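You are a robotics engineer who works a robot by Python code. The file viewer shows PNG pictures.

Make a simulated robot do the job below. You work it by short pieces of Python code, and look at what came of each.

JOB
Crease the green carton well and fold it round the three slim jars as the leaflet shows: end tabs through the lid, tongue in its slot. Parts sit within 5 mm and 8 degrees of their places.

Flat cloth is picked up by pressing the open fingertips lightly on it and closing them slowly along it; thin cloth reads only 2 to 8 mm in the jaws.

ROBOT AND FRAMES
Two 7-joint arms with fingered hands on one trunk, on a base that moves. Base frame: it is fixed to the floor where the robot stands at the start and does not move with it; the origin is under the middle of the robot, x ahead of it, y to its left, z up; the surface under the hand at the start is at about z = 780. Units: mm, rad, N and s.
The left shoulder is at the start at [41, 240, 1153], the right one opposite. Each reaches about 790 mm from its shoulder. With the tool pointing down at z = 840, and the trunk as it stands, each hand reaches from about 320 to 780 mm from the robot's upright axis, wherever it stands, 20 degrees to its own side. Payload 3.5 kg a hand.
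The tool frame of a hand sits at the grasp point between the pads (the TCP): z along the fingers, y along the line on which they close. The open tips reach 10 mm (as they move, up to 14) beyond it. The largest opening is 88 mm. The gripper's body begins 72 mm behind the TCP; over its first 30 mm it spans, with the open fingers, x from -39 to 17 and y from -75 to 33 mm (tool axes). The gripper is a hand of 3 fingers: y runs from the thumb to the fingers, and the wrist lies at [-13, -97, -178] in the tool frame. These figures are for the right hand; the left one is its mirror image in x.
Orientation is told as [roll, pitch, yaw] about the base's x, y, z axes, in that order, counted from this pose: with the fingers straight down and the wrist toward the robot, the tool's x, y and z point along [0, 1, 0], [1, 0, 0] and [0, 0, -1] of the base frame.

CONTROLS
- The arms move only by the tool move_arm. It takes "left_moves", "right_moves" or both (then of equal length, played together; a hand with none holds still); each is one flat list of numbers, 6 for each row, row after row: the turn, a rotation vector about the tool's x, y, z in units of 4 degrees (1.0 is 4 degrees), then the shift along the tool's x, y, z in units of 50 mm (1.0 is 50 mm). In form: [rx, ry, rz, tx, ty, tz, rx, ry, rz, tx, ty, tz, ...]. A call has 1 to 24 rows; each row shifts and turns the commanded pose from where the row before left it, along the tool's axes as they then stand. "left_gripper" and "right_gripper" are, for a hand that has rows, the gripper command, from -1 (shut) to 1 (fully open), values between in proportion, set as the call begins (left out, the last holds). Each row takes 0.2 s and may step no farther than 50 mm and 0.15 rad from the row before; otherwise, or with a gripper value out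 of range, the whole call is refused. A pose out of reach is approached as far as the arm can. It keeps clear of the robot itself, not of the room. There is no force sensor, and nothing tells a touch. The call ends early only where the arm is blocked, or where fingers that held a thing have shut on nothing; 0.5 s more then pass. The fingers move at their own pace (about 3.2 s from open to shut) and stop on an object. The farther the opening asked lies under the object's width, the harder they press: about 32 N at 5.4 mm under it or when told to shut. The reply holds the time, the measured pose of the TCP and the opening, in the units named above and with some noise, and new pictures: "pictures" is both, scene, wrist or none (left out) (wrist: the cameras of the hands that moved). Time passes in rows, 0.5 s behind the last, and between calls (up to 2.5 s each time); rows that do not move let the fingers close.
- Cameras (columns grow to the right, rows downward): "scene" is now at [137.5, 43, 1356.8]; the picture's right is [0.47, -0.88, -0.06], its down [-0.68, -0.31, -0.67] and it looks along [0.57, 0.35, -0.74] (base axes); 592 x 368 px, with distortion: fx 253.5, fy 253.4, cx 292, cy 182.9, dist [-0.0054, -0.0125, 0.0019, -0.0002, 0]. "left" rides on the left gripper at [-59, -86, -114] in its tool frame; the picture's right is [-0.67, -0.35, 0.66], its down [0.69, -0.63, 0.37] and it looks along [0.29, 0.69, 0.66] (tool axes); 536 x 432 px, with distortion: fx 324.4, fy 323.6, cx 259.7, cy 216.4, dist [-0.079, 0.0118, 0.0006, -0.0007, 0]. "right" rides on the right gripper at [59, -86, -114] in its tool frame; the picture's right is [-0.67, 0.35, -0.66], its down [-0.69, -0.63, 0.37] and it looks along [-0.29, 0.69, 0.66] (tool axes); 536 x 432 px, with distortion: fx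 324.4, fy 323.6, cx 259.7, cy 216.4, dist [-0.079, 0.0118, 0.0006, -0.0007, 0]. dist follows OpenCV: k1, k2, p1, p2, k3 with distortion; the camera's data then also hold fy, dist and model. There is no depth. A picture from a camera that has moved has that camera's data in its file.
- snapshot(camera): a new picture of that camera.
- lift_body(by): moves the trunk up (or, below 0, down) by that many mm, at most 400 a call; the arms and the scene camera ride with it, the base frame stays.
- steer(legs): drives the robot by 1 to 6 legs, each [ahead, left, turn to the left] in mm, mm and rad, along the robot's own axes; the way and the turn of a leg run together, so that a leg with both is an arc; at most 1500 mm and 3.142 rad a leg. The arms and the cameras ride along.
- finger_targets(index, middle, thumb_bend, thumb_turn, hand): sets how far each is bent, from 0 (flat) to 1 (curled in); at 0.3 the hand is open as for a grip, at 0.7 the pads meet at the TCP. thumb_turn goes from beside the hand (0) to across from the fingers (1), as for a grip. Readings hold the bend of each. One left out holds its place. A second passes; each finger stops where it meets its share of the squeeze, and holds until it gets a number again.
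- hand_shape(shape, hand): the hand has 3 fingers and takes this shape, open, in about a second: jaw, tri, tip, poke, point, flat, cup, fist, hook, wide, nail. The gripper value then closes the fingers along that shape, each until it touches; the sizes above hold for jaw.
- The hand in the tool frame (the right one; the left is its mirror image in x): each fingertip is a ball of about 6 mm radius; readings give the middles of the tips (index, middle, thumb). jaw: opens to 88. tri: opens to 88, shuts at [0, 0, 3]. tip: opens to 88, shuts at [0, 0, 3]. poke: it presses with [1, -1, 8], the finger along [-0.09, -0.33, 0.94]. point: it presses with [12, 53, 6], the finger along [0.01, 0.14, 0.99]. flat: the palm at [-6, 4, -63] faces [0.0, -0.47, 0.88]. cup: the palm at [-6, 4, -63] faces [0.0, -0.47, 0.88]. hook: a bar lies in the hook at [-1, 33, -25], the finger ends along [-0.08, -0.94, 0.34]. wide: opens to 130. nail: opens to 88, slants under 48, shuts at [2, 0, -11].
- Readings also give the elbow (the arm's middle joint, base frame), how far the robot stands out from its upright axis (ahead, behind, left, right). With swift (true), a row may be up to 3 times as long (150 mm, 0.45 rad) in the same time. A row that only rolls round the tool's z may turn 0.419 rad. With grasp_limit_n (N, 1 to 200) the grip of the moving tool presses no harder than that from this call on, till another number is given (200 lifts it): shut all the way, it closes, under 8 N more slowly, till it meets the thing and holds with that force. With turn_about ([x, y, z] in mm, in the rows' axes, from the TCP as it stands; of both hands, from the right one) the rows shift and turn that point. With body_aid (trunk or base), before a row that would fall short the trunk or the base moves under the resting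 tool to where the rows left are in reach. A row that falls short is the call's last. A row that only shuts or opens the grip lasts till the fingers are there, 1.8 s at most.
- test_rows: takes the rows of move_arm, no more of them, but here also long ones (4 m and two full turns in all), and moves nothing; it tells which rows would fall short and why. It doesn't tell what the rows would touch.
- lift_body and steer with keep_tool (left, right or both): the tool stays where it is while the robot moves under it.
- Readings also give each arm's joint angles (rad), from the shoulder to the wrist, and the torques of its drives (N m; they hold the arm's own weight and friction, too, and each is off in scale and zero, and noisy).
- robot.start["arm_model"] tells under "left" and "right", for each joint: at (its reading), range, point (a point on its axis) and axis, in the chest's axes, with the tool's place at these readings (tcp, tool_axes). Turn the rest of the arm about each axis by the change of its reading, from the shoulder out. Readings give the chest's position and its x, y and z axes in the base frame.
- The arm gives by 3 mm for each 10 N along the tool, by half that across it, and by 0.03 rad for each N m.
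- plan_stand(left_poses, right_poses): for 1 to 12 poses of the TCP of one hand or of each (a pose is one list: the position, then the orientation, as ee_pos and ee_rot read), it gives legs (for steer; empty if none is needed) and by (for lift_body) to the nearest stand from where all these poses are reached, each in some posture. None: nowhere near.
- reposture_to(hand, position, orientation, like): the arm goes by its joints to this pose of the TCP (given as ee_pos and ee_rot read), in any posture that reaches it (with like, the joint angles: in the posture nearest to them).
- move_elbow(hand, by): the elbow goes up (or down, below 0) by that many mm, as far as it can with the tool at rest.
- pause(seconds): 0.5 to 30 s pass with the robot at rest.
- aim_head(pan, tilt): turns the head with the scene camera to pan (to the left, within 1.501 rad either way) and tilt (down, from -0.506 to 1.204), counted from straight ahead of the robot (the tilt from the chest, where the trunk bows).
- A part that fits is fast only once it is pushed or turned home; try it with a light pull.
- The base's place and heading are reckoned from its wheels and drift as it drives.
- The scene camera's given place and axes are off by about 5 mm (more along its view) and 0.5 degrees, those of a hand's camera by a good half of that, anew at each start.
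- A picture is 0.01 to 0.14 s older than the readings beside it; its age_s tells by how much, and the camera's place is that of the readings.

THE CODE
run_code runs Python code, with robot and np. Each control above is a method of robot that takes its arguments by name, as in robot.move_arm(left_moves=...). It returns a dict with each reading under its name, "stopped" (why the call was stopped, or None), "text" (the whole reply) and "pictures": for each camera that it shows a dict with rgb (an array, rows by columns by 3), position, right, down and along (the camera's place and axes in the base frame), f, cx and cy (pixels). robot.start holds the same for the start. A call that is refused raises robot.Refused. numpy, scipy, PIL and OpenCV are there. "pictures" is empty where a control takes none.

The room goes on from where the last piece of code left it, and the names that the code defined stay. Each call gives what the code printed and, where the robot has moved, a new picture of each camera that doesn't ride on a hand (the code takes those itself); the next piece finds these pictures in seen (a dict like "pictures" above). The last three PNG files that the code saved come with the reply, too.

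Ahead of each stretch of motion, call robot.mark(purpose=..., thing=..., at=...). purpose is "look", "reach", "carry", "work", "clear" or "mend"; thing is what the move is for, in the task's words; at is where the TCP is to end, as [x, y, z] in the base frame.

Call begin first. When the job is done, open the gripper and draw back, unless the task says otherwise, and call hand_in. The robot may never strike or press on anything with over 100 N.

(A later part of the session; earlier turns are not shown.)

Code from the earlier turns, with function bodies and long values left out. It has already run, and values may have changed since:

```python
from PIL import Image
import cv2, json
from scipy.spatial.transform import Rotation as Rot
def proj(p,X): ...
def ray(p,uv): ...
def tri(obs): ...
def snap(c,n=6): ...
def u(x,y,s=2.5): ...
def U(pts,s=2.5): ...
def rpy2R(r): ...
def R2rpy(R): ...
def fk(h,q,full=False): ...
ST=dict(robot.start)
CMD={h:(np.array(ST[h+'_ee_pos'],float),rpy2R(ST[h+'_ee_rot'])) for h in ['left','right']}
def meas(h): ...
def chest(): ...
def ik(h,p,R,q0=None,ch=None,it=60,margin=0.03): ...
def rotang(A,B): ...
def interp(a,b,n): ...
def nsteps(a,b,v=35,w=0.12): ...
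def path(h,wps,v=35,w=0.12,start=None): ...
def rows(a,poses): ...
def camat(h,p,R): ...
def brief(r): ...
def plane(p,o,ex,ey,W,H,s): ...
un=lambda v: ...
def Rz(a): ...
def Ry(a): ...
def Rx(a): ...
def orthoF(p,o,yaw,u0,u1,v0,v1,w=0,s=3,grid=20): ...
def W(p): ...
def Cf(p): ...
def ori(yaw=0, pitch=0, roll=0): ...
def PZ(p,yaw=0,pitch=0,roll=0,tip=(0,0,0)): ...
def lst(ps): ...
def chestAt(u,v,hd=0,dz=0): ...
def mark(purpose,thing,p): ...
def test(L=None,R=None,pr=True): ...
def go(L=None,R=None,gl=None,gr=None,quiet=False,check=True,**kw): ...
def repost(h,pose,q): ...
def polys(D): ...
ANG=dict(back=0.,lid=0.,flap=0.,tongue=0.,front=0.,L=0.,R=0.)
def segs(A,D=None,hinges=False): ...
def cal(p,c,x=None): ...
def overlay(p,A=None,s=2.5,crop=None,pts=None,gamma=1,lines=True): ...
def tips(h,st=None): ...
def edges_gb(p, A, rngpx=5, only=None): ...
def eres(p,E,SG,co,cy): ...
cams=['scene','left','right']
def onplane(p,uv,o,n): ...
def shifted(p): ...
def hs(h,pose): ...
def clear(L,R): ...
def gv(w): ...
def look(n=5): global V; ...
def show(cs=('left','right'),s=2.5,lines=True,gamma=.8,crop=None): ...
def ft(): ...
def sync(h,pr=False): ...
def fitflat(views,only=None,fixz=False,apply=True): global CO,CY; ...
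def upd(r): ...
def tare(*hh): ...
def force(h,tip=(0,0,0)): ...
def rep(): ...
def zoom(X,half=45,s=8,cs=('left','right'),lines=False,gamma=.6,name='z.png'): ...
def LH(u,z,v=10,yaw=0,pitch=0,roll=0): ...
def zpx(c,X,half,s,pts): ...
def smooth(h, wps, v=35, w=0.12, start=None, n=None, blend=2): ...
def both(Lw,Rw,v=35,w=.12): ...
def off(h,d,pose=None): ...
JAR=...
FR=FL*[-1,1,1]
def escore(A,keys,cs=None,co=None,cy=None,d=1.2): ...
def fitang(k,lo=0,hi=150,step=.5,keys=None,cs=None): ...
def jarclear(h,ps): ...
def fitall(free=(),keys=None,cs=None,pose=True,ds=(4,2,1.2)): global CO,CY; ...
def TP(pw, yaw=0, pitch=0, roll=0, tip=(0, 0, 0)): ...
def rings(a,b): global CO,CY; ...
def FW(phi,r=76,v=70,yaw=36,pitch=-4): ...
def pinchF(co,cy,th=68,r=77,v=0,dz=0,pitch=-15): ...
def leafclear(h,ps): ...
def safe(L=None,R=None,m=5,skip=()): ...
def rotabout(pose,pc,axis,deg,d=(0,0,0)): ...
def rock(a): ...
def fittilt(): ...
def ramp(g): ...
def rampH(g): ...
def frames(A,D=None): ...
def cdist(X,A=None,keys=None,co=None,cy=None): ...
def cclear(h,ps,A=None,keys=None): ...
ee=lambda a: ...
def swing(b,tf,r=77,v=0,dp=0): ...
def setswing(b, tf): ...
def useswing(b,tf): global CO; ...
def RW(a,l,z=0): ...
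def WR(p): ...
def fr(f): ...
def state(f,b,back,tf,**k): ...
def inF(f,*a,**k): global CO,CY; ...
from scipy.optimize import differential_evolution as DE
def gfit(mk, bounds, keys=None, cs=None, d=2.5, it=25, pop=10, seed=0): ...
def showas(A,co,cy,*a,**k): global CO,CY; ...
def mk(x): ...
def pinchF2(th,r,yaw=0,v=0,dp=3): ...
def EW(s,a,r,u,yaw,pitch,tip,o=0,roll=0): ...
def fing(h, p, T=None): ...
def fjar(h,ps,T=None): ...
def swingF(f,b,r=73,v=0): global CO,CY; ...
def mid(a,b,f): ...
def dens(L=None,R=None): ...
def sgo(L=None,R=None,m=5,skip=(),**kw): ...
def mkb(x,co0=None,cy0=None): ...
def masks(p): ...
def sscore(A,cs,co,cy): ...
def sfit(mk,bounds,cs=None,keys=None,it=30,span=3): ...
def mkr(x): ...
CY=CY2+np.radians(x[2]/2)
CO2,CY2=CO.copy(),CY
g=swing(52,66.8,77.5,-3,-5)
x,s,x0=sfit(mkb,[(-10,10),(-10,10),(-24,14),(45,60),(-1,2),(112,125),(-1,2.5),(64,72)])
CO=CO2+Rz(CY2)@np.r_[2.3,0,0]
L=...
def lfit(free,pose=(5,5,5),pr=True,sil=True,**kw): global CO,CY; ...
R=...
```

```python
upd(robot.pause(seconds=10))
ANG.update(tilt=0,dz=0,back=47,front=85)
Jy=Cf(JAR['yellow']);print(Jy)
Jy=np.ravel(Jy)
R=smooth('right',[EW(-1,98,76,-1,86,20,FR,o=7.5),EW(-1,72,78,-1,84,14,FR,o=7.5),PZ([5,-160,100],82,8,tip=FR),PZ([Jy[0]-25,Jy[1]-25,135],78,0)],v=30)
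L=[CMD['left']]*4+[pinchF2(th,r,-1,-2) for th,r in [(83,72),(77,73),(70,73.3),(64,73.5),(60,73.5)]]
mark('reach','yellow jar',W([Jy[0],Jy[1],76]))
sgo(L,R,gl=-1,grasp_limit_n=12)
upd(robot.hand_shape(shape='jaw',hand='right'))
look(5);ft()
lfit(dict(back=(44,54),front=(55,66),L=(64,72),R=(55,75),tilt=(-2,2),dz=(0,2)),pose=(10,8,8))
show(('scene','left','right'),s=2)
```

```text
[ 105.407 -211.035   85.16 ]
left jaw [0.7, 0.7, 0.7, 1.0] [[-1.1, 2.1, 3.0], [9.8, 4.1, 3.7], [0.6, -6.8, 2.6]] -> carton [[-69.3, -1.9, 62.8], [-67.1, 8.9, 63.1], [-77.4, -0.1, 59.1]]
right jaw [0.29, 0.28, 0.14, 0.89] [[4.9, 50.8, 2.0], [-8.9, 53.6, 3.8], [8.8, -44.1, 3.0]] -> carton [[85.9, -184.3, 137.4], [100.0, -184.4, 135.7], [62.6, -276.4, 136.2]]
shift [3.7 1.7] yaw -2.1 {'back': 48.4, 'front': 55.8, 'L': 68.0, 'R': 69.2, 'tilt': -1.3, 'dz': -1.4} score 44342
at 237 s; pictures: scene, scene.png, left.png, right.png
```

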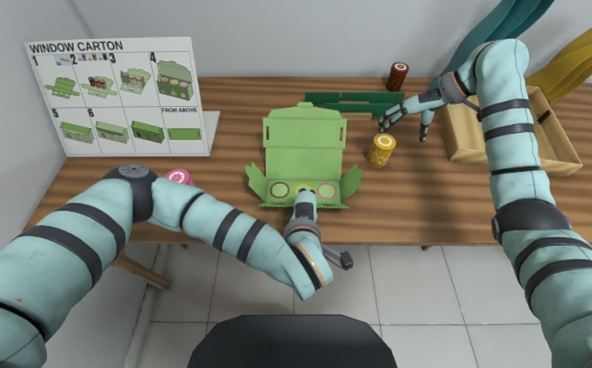

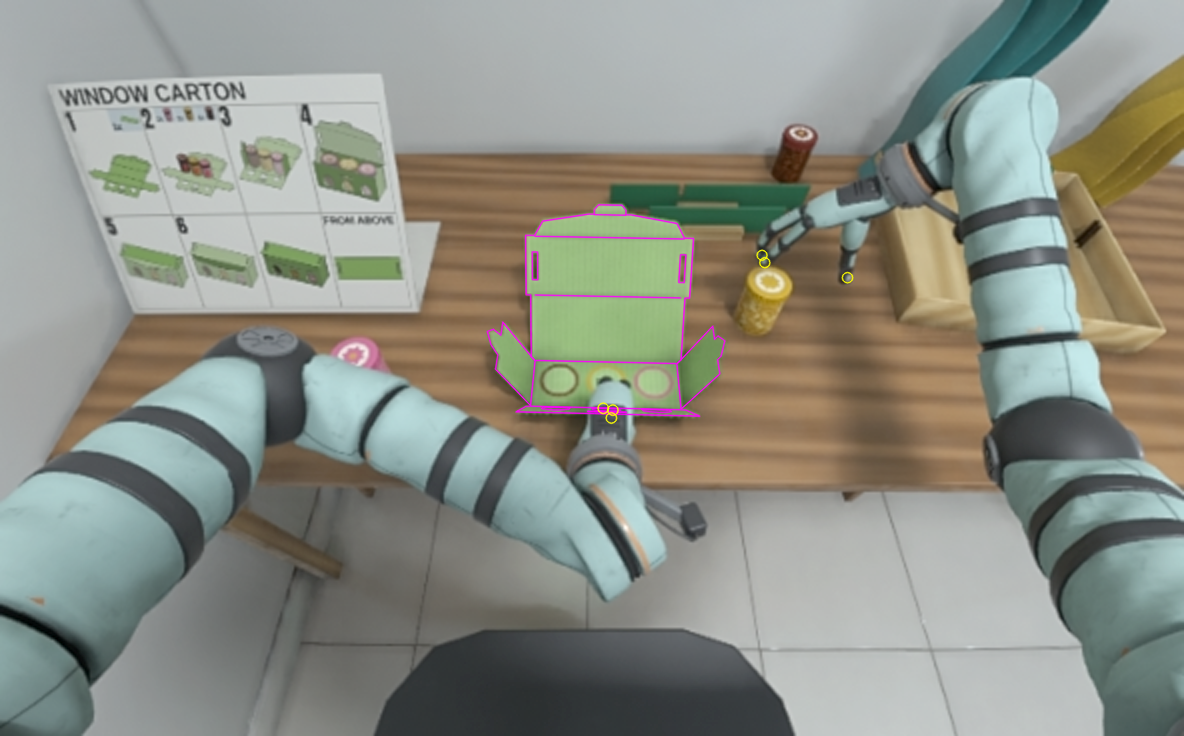

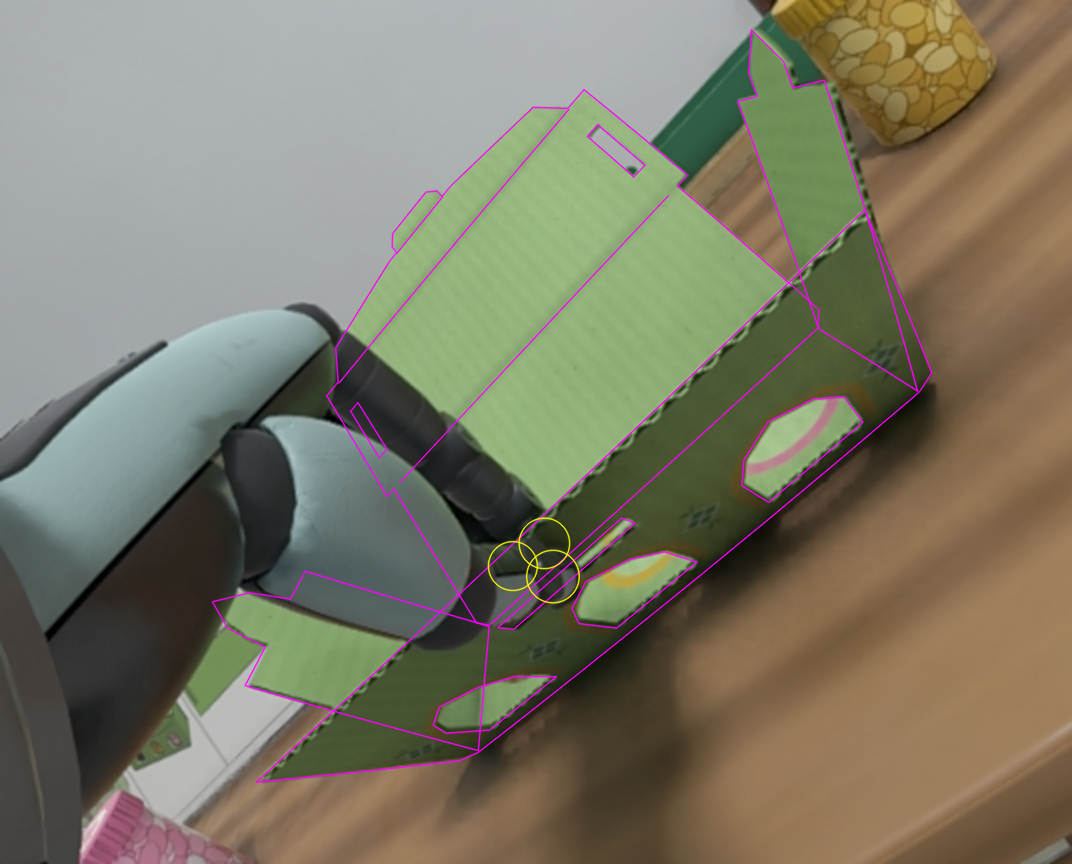

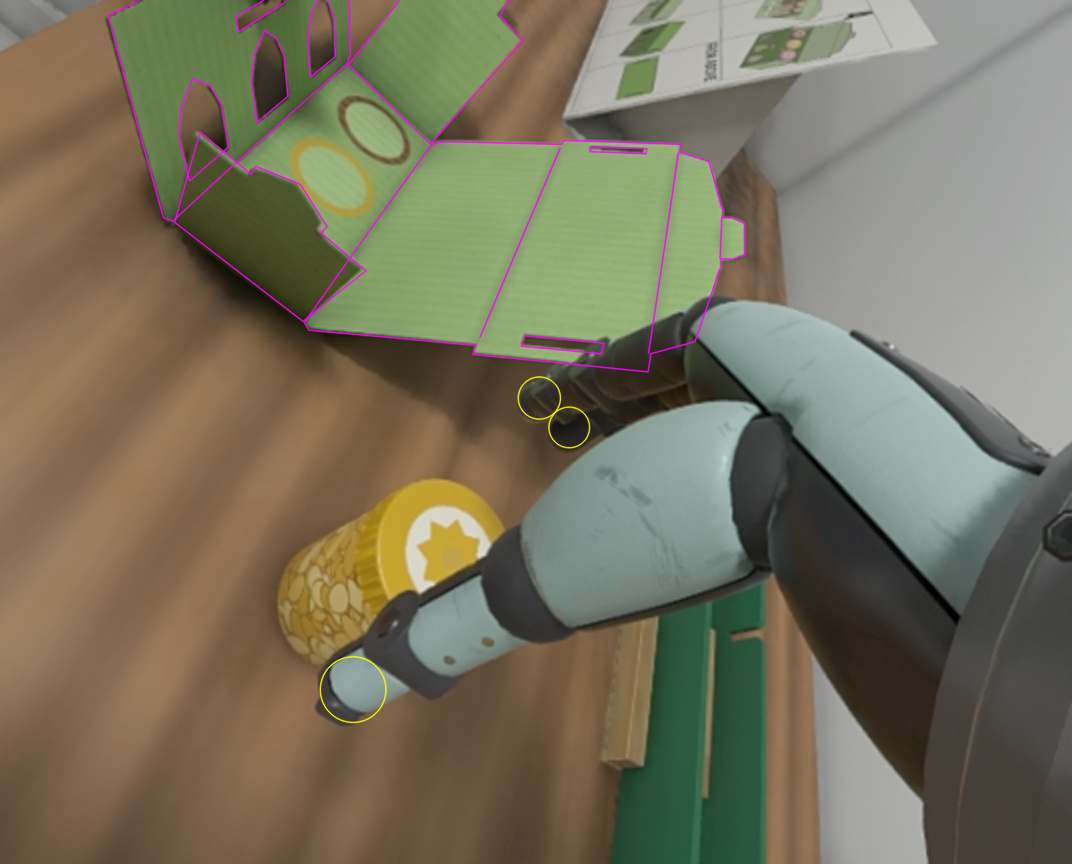

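```python
def samp(p,uv):
    if 'f32' not in p: p['f32']=p['rgb'].astype(np.float32)
    return cv2.remap(p['f32'],uv[:,:1].astype(np.float32),uv[:,1:].astype(np.float32),cv2.INTER_LINEAR)[:,0]
def edgesc(p,X,T,d=1.):
    uv=proj(p,X);t=proj(p,X+T)-uv;ln=np.linalg.norm(t,axis=1)+1e-9;n=np.c_[-t[:,1],t[:,0]]/ln[:,None]
    H_,W_=p['rgb'].shape[:2];ok=(uv>3).all(1)&(uv[:,0]<W_-4)&(uv[:,1]<H_-4)
    if not ok.any(): return 0
    return float((np.minimum(np.linalg.norm(samp(p,uv[ok]+d*n[ok])-samp(p,uv[ok]-d*n[ok]),axis=1),50)*np.minimum(ln[ok],1.5)).sum())
def jarpts(p,b,rb,rc,H,hc=14,ax=None):
    # b: bottom centre (world)
    Q=np.eye(3) if ax is None else Rot.align_vectors([ax],[[0,0,1]])[0].as_matrix()
    c=(p['position']-b)@Q;a0=np.arctan2(c[1],c[0]);dd=np.hypot(*c[:2]);X=[];T=[]
    def arc(r,z,lo,hi,n):
        for a in np.linspace(lo,hi,n): X.append([r*np.cos(a),r*np.sin(a),z]);T.append([-np.sin(a),np.cos(a),0])
    arc(rc,H,0,2*np.pi,72);w=np.arccos(min(rb/dd,1));arc(rb,1,a0-w,a0+w,30)
    for s in (1,-1):
        a=a0+s*w
        for z in np.arange(3,H-hc-8,2.5): X.append([rb*np.cos(a),rb*np.sin(a),z]);T.append([0,0,1])
        for z in np.arange(H-hc,H,2.5): X.append([rc*np.cos(a),rc*np.sin(a),z]);T.append([0,0,1])
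    return np.array(X)@Q.T+b,np.array(T,float)@Q.T
def jarfit(b0,cs=None,dims=None,span=5):
    def f(x):
        d=dims or x[2:]
        return -sum(edgesc(V[c],*jarpts(V[c],b0+np.r_[x[:2],0],*d)) for c in cs or cams)
    r=DE(f,[(-span,span)]*2+([] if dims else [(23,29),(25,30),(79,88)]),maxiter=40,popsize=12,seed=0,polish=False,tol=1e-4)
    return b0+np.r_[r.x[:2],0],dims or tuple(r.x[2:].round(1)),-r.fun
def drawpts(c,X,s=4,pad=25):
    p=V[c];uv=proj(p,X);H_,W_=p['rgb'].shape[:2];x0,y0=np.clip(uv.min(0)-pad,0,[W_-20,H_-20]).astype(int);x1,y1=np.clip(uv.max(0)+pad,[x0+20,y0+20],[W_,H_]).astype(int)
    s=min(10,600/max(x1-x0,y1-y0));im=cv2.resize(p['rgb'][y0:y1,x0:x1],None,fx=s,fy=s,interpolation=cv2.INTER_CUBIC)
    for q in (uv-[x0,y0]+.5)*s-.5: cv2.circle(im,(int(q[0]),int(q[1])),1,(0,255,255),-1)
    o=np.zeros((602,602,3),np.uint8);o[:im.shape[0],:im.shape[1]]=im[:602,:602];return o
b,dims,s=jarfit(np.r_[JAR['yellow'][:2],779.5]);print(b,dims,s)
Image.fromarray(np.hstack([drawpts(c,jarpts(V[c],b,*dims)[0]) for c in cams])).save('j.png')
def ringpts(u,v,r0=21,r1=26):
    a=np.linspace(0,2*np.pi,60);e=np.c_[np.cos(a),np.sin(a),0*a];t=np.c_[-np.sin(a),np.cos(a),0*a]@Rz(CY).T
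    return W(np.r_[e*r0,e*r1]+[u,v,1.5]),np.r_[t,t]
RG={}
for k,v in (('red',62),('yellow',0),('pink',-62)):
    r=DE(lambda x:-sum(edgesc(V[c],*ringpts(*x),d=.8) for c in (('scene','right') if k!='pink' else ('scene',))),[(-4,8),(v-5,v+5),(18,23.5),(24,30)],maxiter=40,seed=0,polish=False);RG[k]=r.x;print(k,r.x.round(1))
Image.fromarray(np.hstack([drawpts(c,np.vstack([ringpts(*x)[0] for x in RG.values()])) for c in ('scene','right')])).save('r.png')
```

```text
[542.114 144.194 779.5  ] (np.float64(26.8), np.float64(28.1), np.float64(80.1)) 9699.466680469986
red [ 3.3 60.1 21.  25.8]
yellow [ 3.4 -2.  20.5 26. ]
pink [  3.6 -62.7  20.5  28.3]
at 237 s; pictures: j.png, r.png
```

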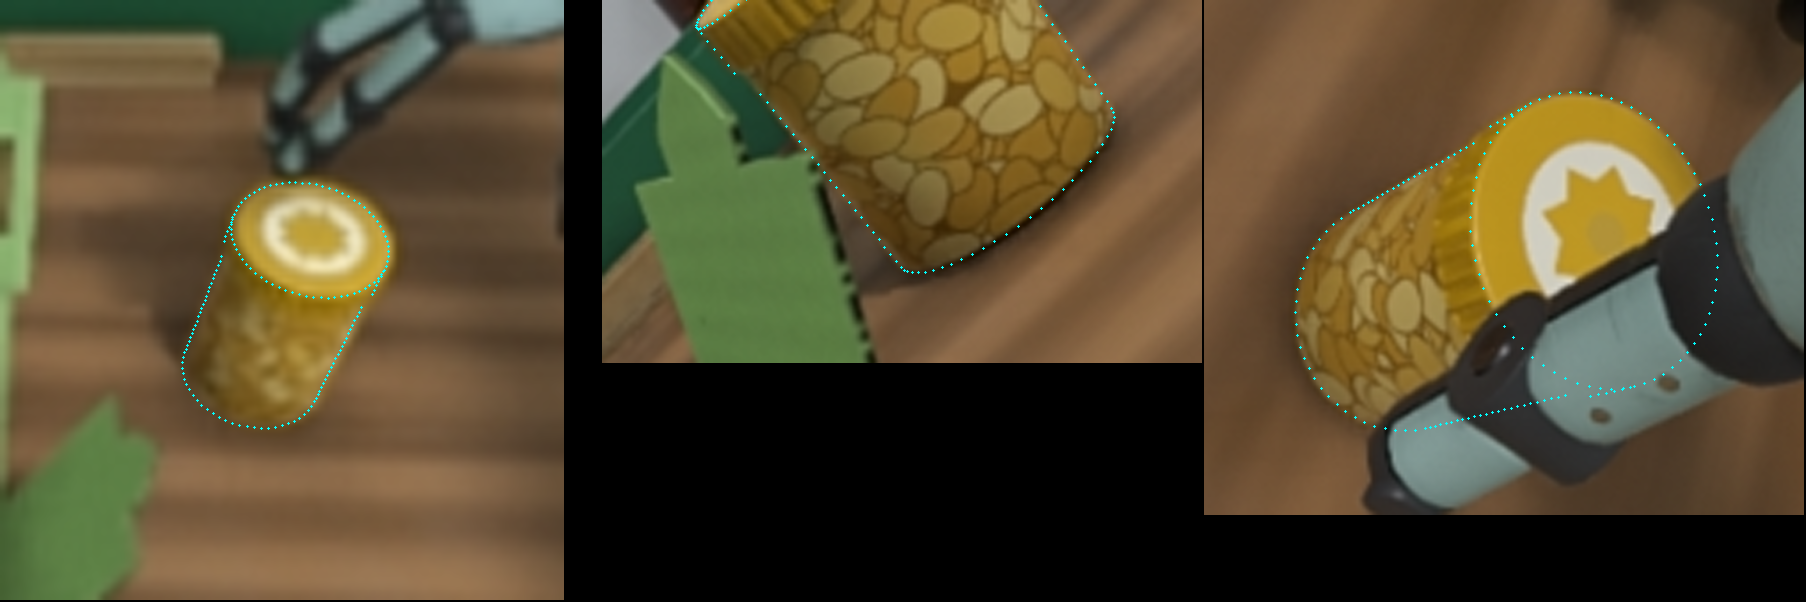

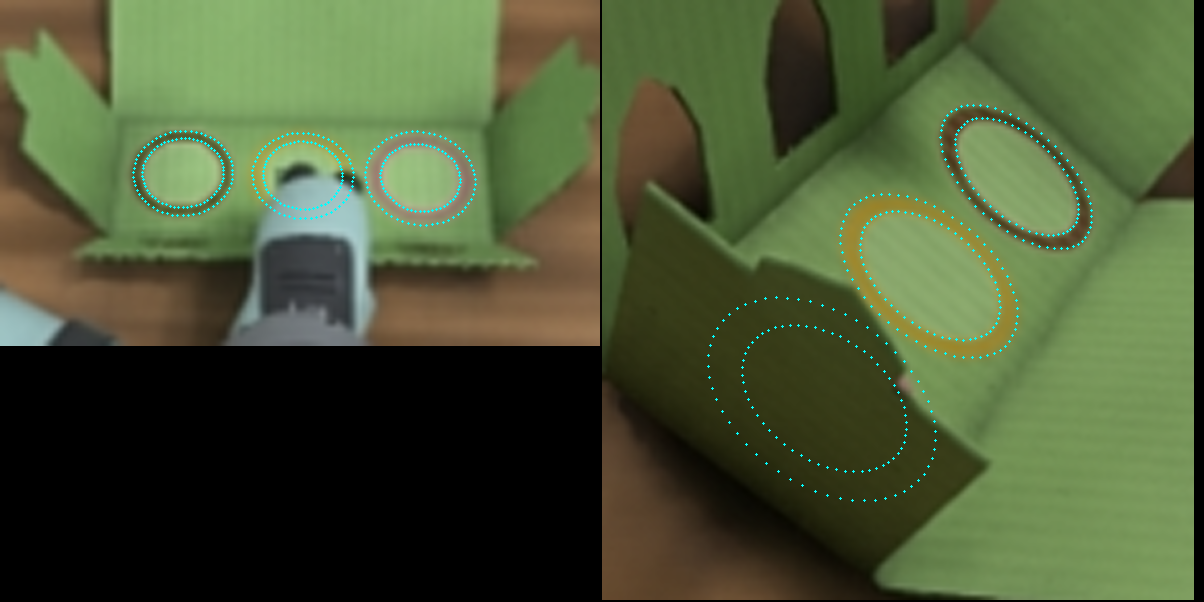

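```python
DIM=(26.8,28.1,80.3)
Jy=np.ravel(Cf(b));TJ=(-1,0,0)
R=smooth('right',[PZ([Jy[0],Jy[1],104],78,0,tip=TJ),PZ([Jy[0],Jy[1],75.5],78,0,tip=TJ)],v=14)
mark('reach','yellow jar',R[-1][0])
sgo(None,R,skip=('yellow',),gr=gv(76))
go(None,[R[-1]]*2,gr=-1,grasp_limit_n=15,quiet=True)
ft();print(ST['right_opening']);tare('right')
look(3);show(('right',),s=2,lines=False)
```

```text
left jaw [0.7, 0.7, 0.7, 1.0] [[-1.3, 3.3, 3.4], [9.8, 4.1, 3.7], [0.6, -6.8, 2.6]] -> carton [[-71.6, -6.2, 63.1], [-71.0, 4.9, 63.2], [-81.0, -4.5, 59.2]]
right jaw [0.5, 0.5, 0.44, 0.99] [[5.1, 27.8, 2.9], [-8.9, 28.0, 3.8], [-0.6, -34.1, 2.9]] -> carton [[109.3, -180.7, 73.7], [123.1, -183.5, 72.8], [101.8, -242.5, 73.7]]
50.6
at 241 s; pictures: scene, right.png
```

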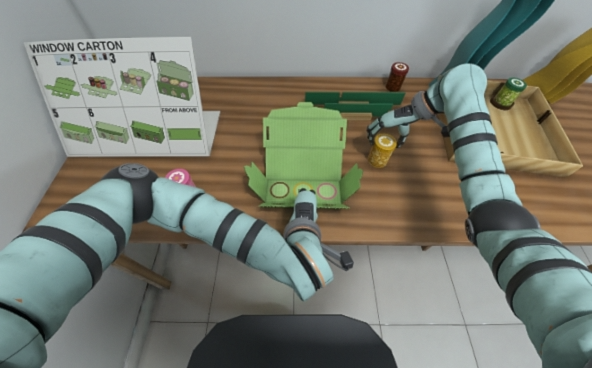

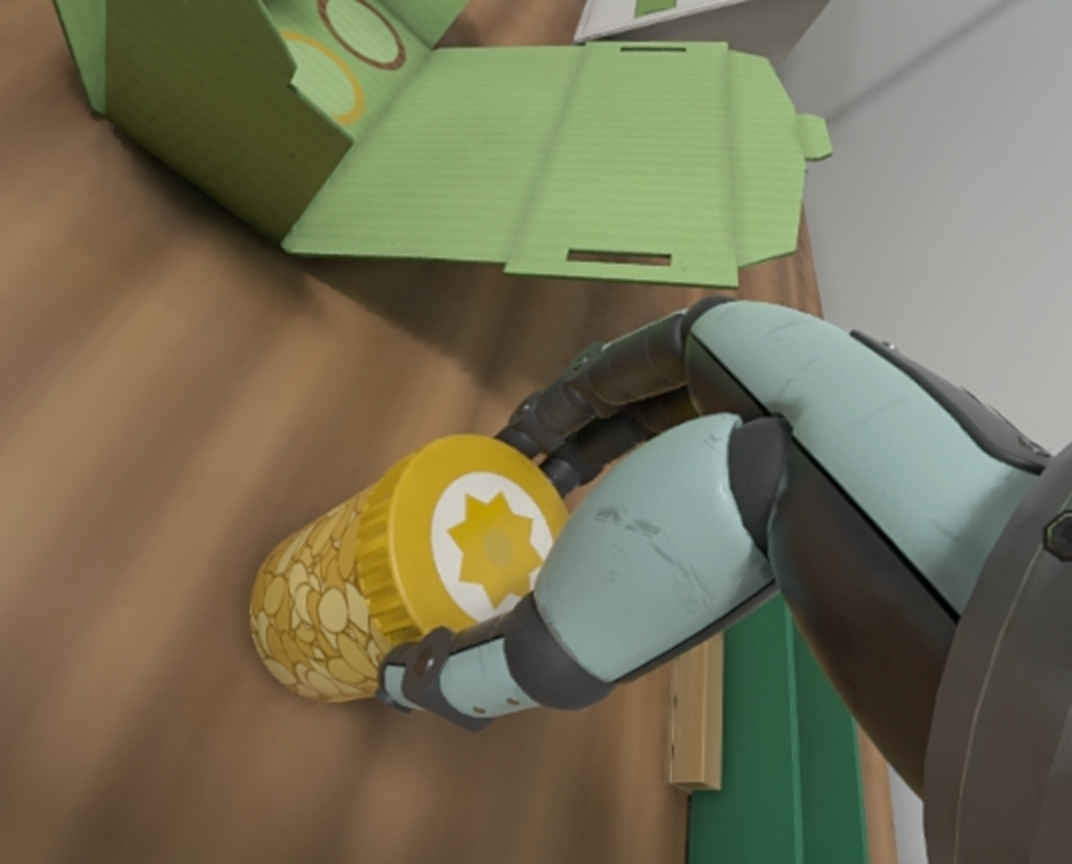

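```python
JB=np.array([-1,-2.5,76.])   # jar bottom centre in the tool frame
def jarpath_clear(ps,JB,h):
    o={}
    for i,(p,Q) in enumerate(ps):
        a=np.linspace(0,2*np.pi,24,endpoint=False);X=np.vstack([np.c_[28*np.cos(a),28*np.sin(a),0*a-z] for z in (0,20,40,60,80)])
        X=np.r_[X,[[0,0,0],[14,0,0],[-14,0,0],[0,14,0],[0,-14,0]]]
        for k,d in cdist((X+JB)@Q.T+p).items():
            if k!='base' and d.min()<o.get(k,(25,))[0]: o[k]=(round(d.min()),i)
    return o
R=smooth('right',[PZ([Jy[0],Jy[1]-2,20],78,0,tip=JB),PZ([95,-195,88],76,0,tip=JB),PZ([72,-130,104],72,0,tip=JB),PZ([25,-45,85],67,0,tip=JB),PZ([6,-5,40],65,0,tip=JB),PZ([3.4,-1.5,12],65,0,tip=JB)],v=28)
print(jarpath_clear(R,JB,'right'),cclear('right',R),clear([CMD['left']],R))
assert min([v[0] for v in jarpath_clear(R,JB,'right').values()]+[v[0] for v in cclear('right',R).values()]+[99])>4
mark('carry','yellow jar',PZ([3.4,-1.5,1.5],65,0,tip=JB)[0])
sgo(None,R,skip=('yellow',))
look(5);rep()
def heldfit(h,JB,cs=None):
    p,Q=meas(h)
    def g(x):
        ax=un(np.array([x[2]/76,x[3]/76,1]));top=p+Q@(JB*[1,1,0])+np.r_[x[:2],x[4]];return top-ax*JB[2],ax
    def f(x):
        b,ax=g(x);return -sum(edgesc(V[c],*jarpts(V[c],b,*DIM,ax=ax)) for c in cs or cams)
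    r=DE(f,[(-5,5)]*2+[(-8,8)]*2+[(-3,3)],maxiter=50,popsize=12,seed=0,polish=False,tol=1e-4);b,ax=g(r.x)
    print('held',r.x.round(1),'bottom',Cf(b).round(1),'top',Cf(b+80*ax).round(1))
    Image.fromarray(np.hstack([drawpts(c,jarpts(V[c],b,*DIM,ax=ax)[0],pad=45) for c in cams])).save('j.png');return b,ax
b,ax=heldfit('right',JB)
show(('left','right'),s=2)
```

```text
{'R': (18, 7), 'back': (13, 13), 'front': (16, 13)} {} (28.3, 13, [13, 6])
near {'hands': 28.3}
left jaw [0.7, 0.7, 0.7, 1.0] [[-1.3, 3.3, 3.4], [10.6, 3.7, 2.4], [2.1, -6.1, 2.3]] -> carton [[-71.7, -5.8, 63.1], [-72.1, 6.1, 64.2], [-80.7, -2.6, 59.8]]
right jaw [0.5, 0.5, 0.44, 0.99] [[5.1, 27.8, 2.9], [-8.9, 28.0, 3.8], [-0.6, -34.1, 2.9]] -> carton [[10.0, 31.3, 84.7], [22.7, 25.5, 83.8], [-11.2, -27.2, 84.9]]
F on L [ 6.1 -1.3 -4.4] on R [-2.3 -3.3  2.7]
held [0.7 0.8 0.3 0.6 0.9] bottom [ 3.1  1.3 12.6] top [ 3.6  1.9 92.6]
at 244 s; pictures: scene, j.png, left.png, right.png
```

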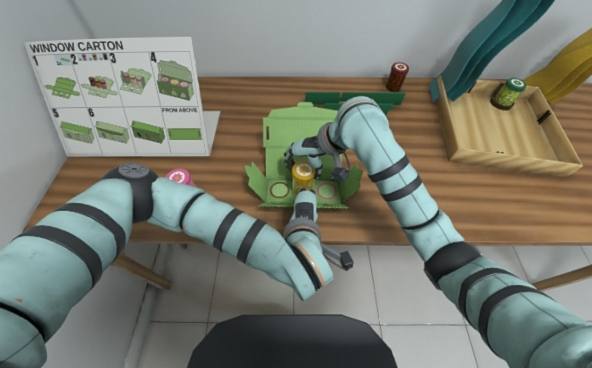

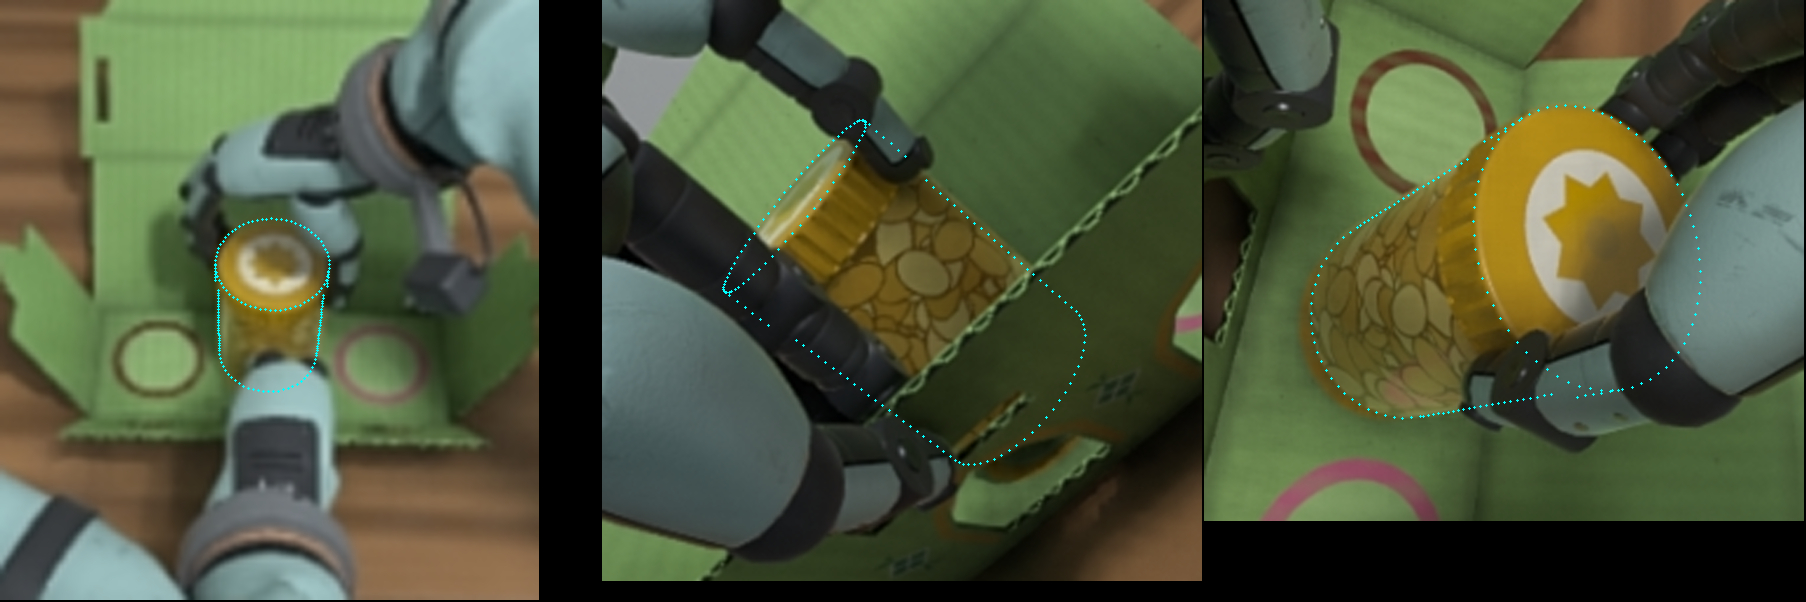

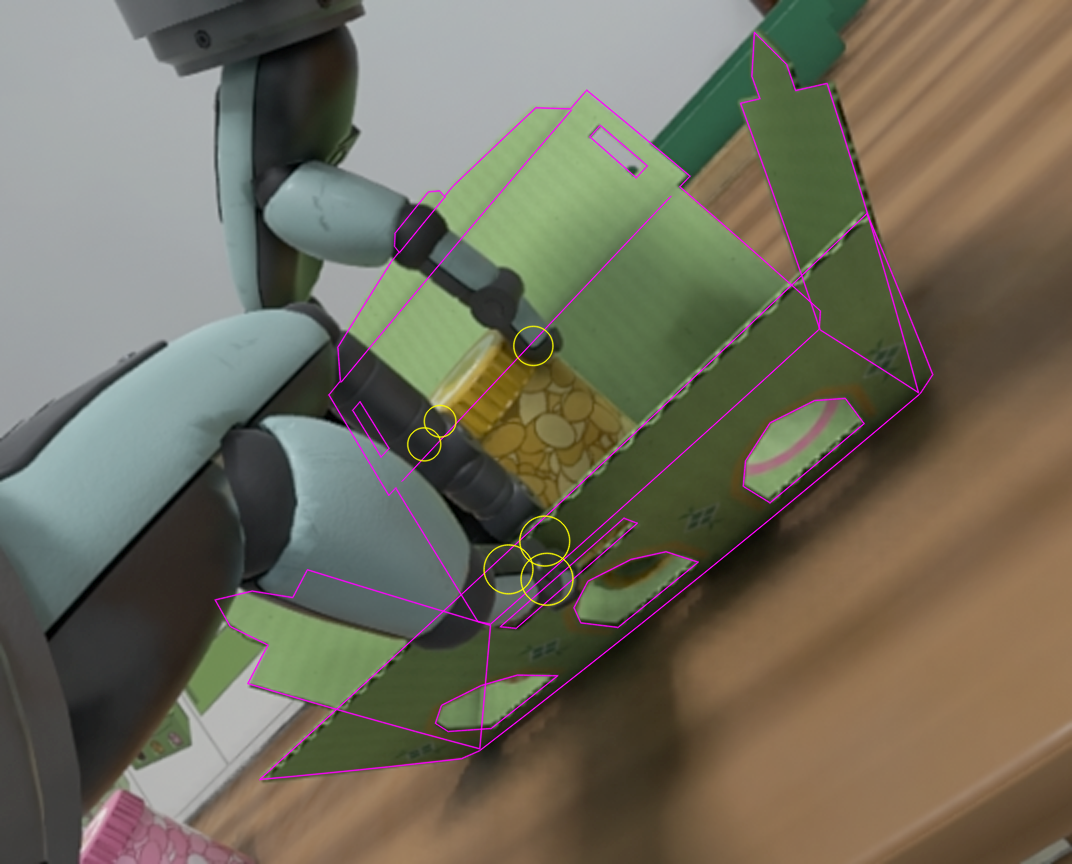

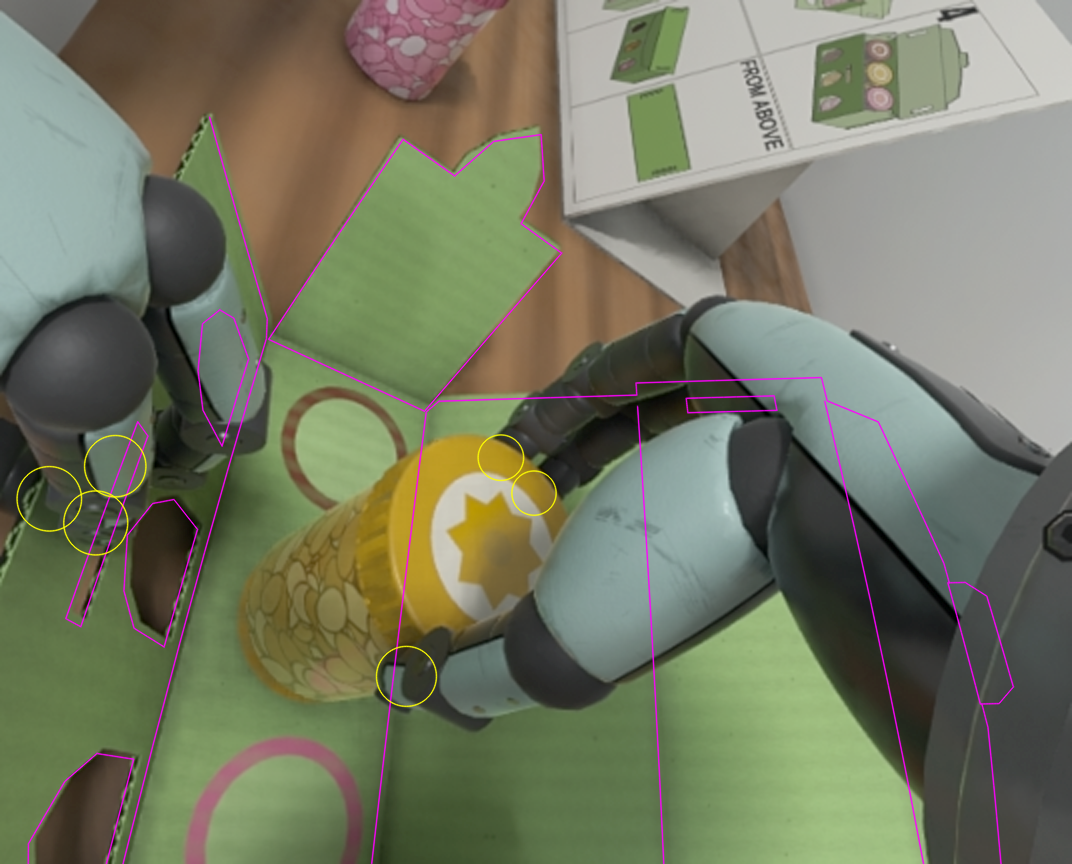

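```python
def ringfit(v,cs):
    return DE(lambda x:-sum(edgesc(V[c],*ringpts(x[0],x[1],20.8,25.9),d=.8) for c in cs),[(-6,12),(v-8,v+8)],maxiter=30,seed=0,polish=False).x
a,c=ringfit(62,['right']),ringfit(-62,['right']);print(a,c,(a+c)/2)
b,ax=heldfit('right',JB,['right'])
dlt=np.r_[(a+c)/2-np.ravel(Cf(b))[:2],0];print(dlt)
assert np.linalg.norm(dlt)<5
p,Q=CMD['right'];R=[(p+Rz(CY)@dlt+[0,0,-z],Q) for z in (4,8.5,11,11.8)]
mark('carry','yellow jar',R[-1][0])
sgo(None,R,skip=('yellow',))
Jp=np.ravel(Cf(JAR['pink']));print(Jp)
p,Q=CMD['right']
R=[CMD['right']]+smooth('right',[(p+[0,0,45],Q),PZ([-10,-90,190],50,-5),PZ([-10,-260,200],25,-12)],v=35)
pl,Ql=CMD['left']
L=[CMD['left']]*3+smooth('left',[(pl-Ql[:,2]*40+Ql[:,1]*9,Ql),PZ([-95,120,140],-8,-15),PZ([Jp[0]-25,Jp[1]-10,135],-15,0)],v=35)
print(clear(L,R),cclear('left',L),cclear('right',R))
mark('reach','pink jar',W([Jp[0],Jp[1],76]))
sgo(L,R,skip=('yellow',),gl=gv(45),gr=gv(72))
JAR['yellow']=W([3,0,81.8])
look(5)
lfit(dict(back=(44,54),front=(55,70),L=(64,72),R=(64,75)),pose=(6,6,4))
ANG.update(tilt=0,dz=0)
by,_,_=jarfit(W([3,0,1.5]),dims=DIM);print('yellow',Cf(by))
bp,_,_=jarfit(np.r_[JAR['pink'][:2],779.5],dims=DIM);print('pink',Cf(bp))
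Image.fromarray(np.hstack([drawpts(c,jarpts(V[c],bp,*DIM)[0]) for c in ('scene','left')]+[drawpts('scene',jarpts(V['scene'],by,*DIM)[0])])).save('j.png')
show(('scene','left'),s=2)
```

```text
[ 3.153 63.498] [  3.515 -60.705] [3.334 1.397]
held [ 1.1  1.9  0.7  1.3 -0.5] bottom [ 3.2  1.8 11.2] top [ 4.3  2.9 91.2]
[ 0.162 -0.38   0.   ]
near {'hands': 23.3}
[-17.98  297.962  81.921]
(23.3, 0, [13, 6]) {} {}
near {'hands': 23.3}
shift [ 0.6 -0.3] yaw 0.2 {'back': 49.0, 'front': 54.2, 'L': 68.2, 'R': 69.3} score 23885
yellow [ 2.848 -1.455  1.5  ]
pink [-19.238 299.159   0.   ]
at 251 s; pictures: scene, j.png, scene.png, left.png
```

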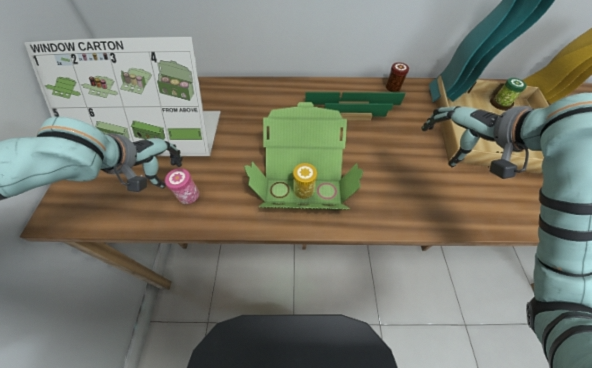

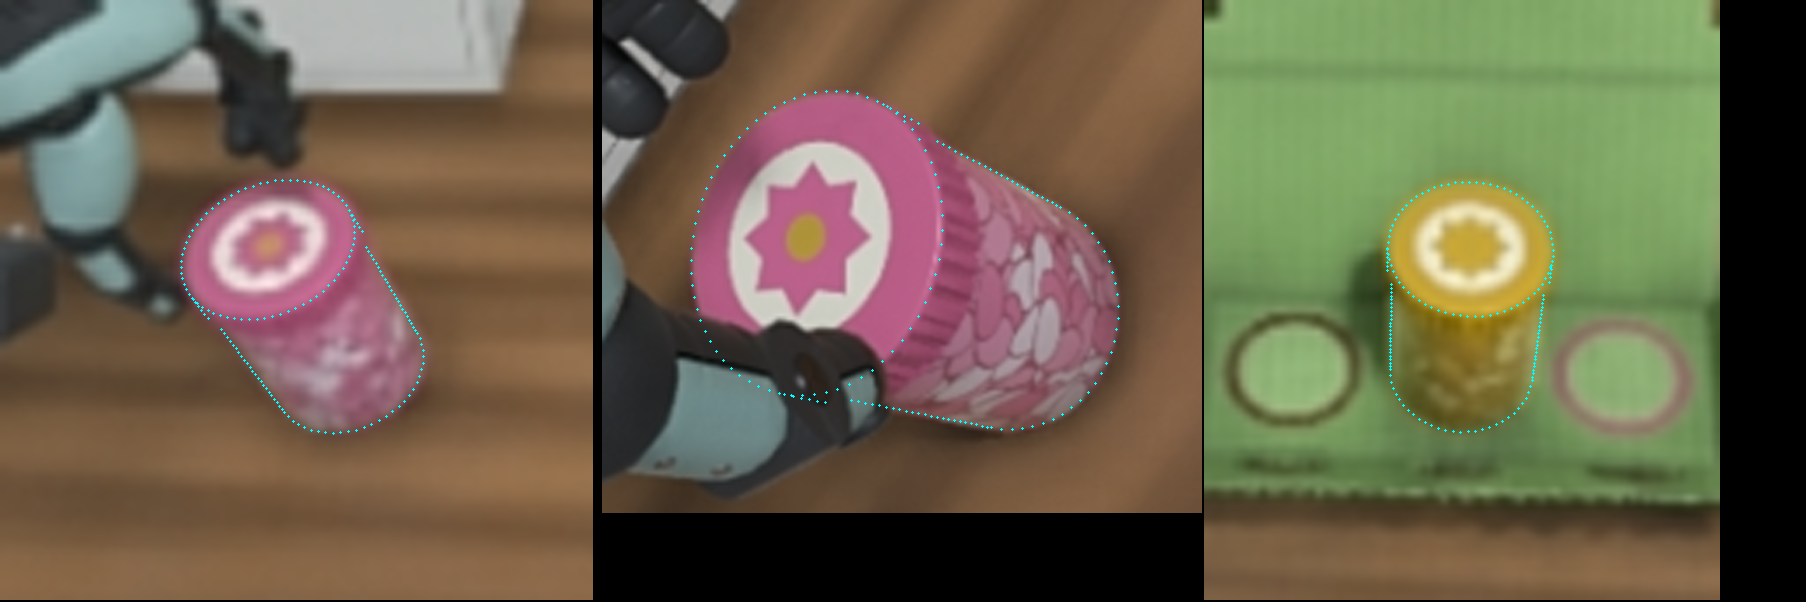

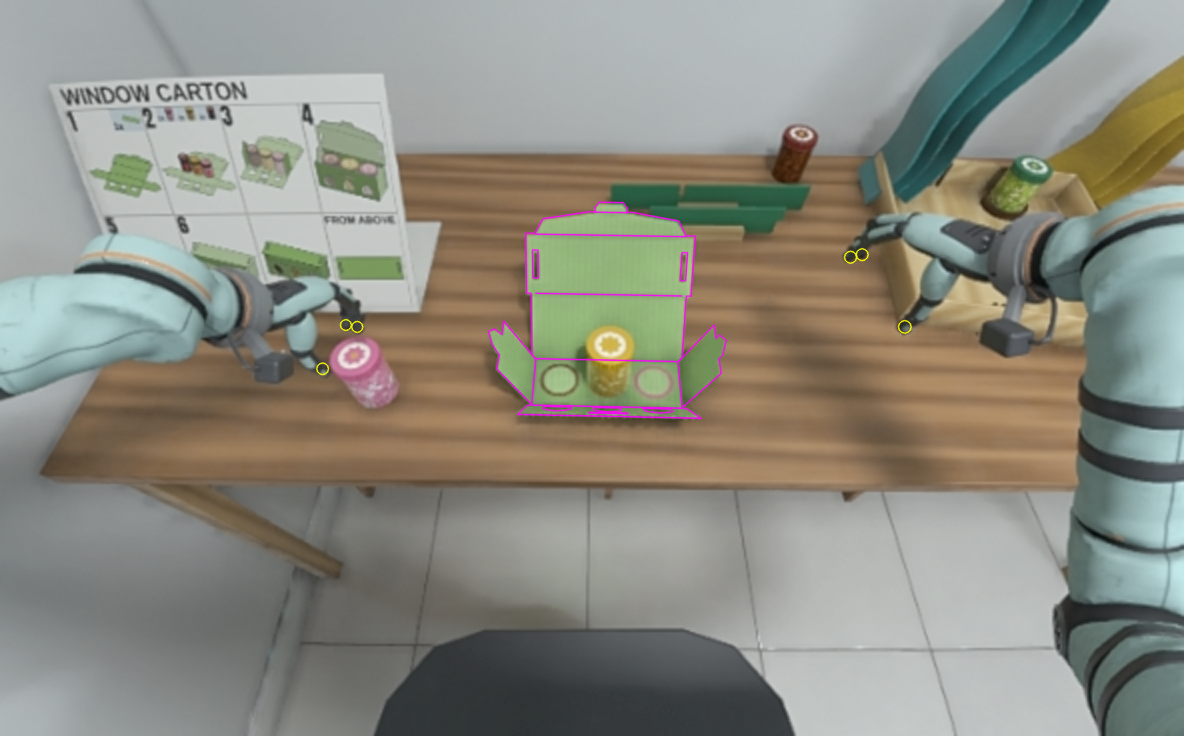

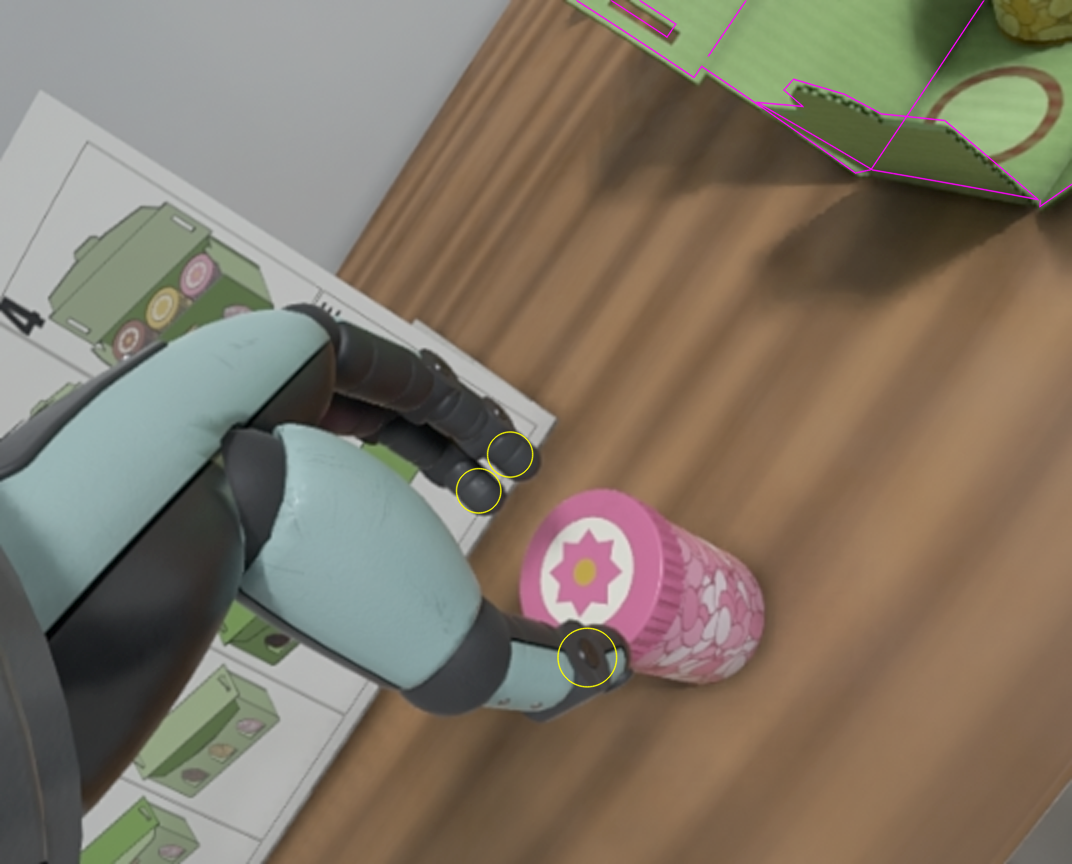

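```python
lfit(dict(front=(40,66)),pose=(1,1,1))
JAR['pink']=bp+[0,0,80.3];Jp=np.ravel(Cf(bp));TJL=(1,-1.5,0);JBL=np.array([1,-2.5,76.])
L=smooth('left',[PZ([Jp[0],Jp[1],106],-15,0,tip=TJL),PZ([Jp[0],Jp[1],75.5],-15,0,tip=TJL)],v=11)
sgo(L,None,skip=('pink',),gl=gv(76))
go([L[-1]]*2,None,gl=-1,grasp_limit_n=15,quiet=True)
ft();print(ST['left_opening']);assert 46<ST['left_opening']<57
L=smooth('left',[PZ([Jp[0],Jp[1]-2,20],-15,0,tip=JBL),PZ([-10,250,100],-15,0,tip=JBL),PZ([5,175,122],-15,0,tip=JBL),PZ([8,90,120],-15,0,tip=JBL),PZ([10,-55,98],-15,0,tip=JBL),PZ([10,-70,78],-15,0,tip=JBL),PZ([6,-67,40],-15,0,tip=JBL),PZ([3.4,-64,12],-15,0,tip=JBL)],v=30)
print(jarpath_clear(L,JBL,'left'),cclear('left',L),clear(L,[CMD['right']]))
def jj(ps,JB,k):
    B=np.array([p+Q@JB for p,Q in ps]);J=JAR[k];return np.hypot(np.maximum(np.linalg.norm(B[:,:2]-J[:2],axis=1)-55.5,0),np.maximum(B[:,2]-J[2],0)).round()
print(jj(L,JBL,'yellow'))
assert min([v[0] for v in jarpath_clear(L,JBL,'left').values()]+[v[0] for v in cclear('left',L).values()]+list(jj(L,JBL,'yellow')))>4
mark('carry','pink jar',PZ([3.4,-62,1.5],-15,0,tip=JBL)[0])
sgo(L,None,skip=('pink',))
look(5)
b,ax=heldfit('left',JBL,['left']);by,_,_=jarfit(W([3,0,1.5]),cs=['left'],dims=DIM);print('yellow',Cf(by))
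show(('left','right'),s=2)
```

```text
shift [ 2.6 -0.1] yaw -0.0 {'front': 52.5} score 17947
left jaw [0.48, 0.48, 0.47, 0.99] [[-5.5, 30.3, 2.9], [10.3, 30.9, 2.7], [0.0, -32.4, 3.4]] -> carton [[6.3, 286.5, 70.4], [11.0, 301.6, 70.6], [-52.8, 308.1, 69.9]]
right jaw [0.37, 0.38, 0.36, 0.98] [[4.7, 41.5, 3.2], [-9.4, 40.1, 3.7], [-0.7, -43.4, 3.0]] -> carton [[23.3, -235.9, 208.7], [28.1, -249.2, 208.0], [-49.6, -275.9, 191.0]]
49.6
{'L': (13, 8), 'R': (8, 18), 'back': (11, 18), 'front': (16, 18)} {} (108.5, 15, [8, 8])
[243. 231. 216. 201. 181. 156. 132. 105.  79.  56.  37.  30.  26.  22.  18.  13.  14.  11.   9.]
near {'lyellow': 39}
held [ 2.5 -0.1 -0.2  1.4  2.1] bottom [  5.9 -65.9  13.7] top [  6.  -64.5  93.7]
yellow [-0.525 -0.751  1.5  ]
at 260 s; pictures: scene, j.png, left.png, right.png
```

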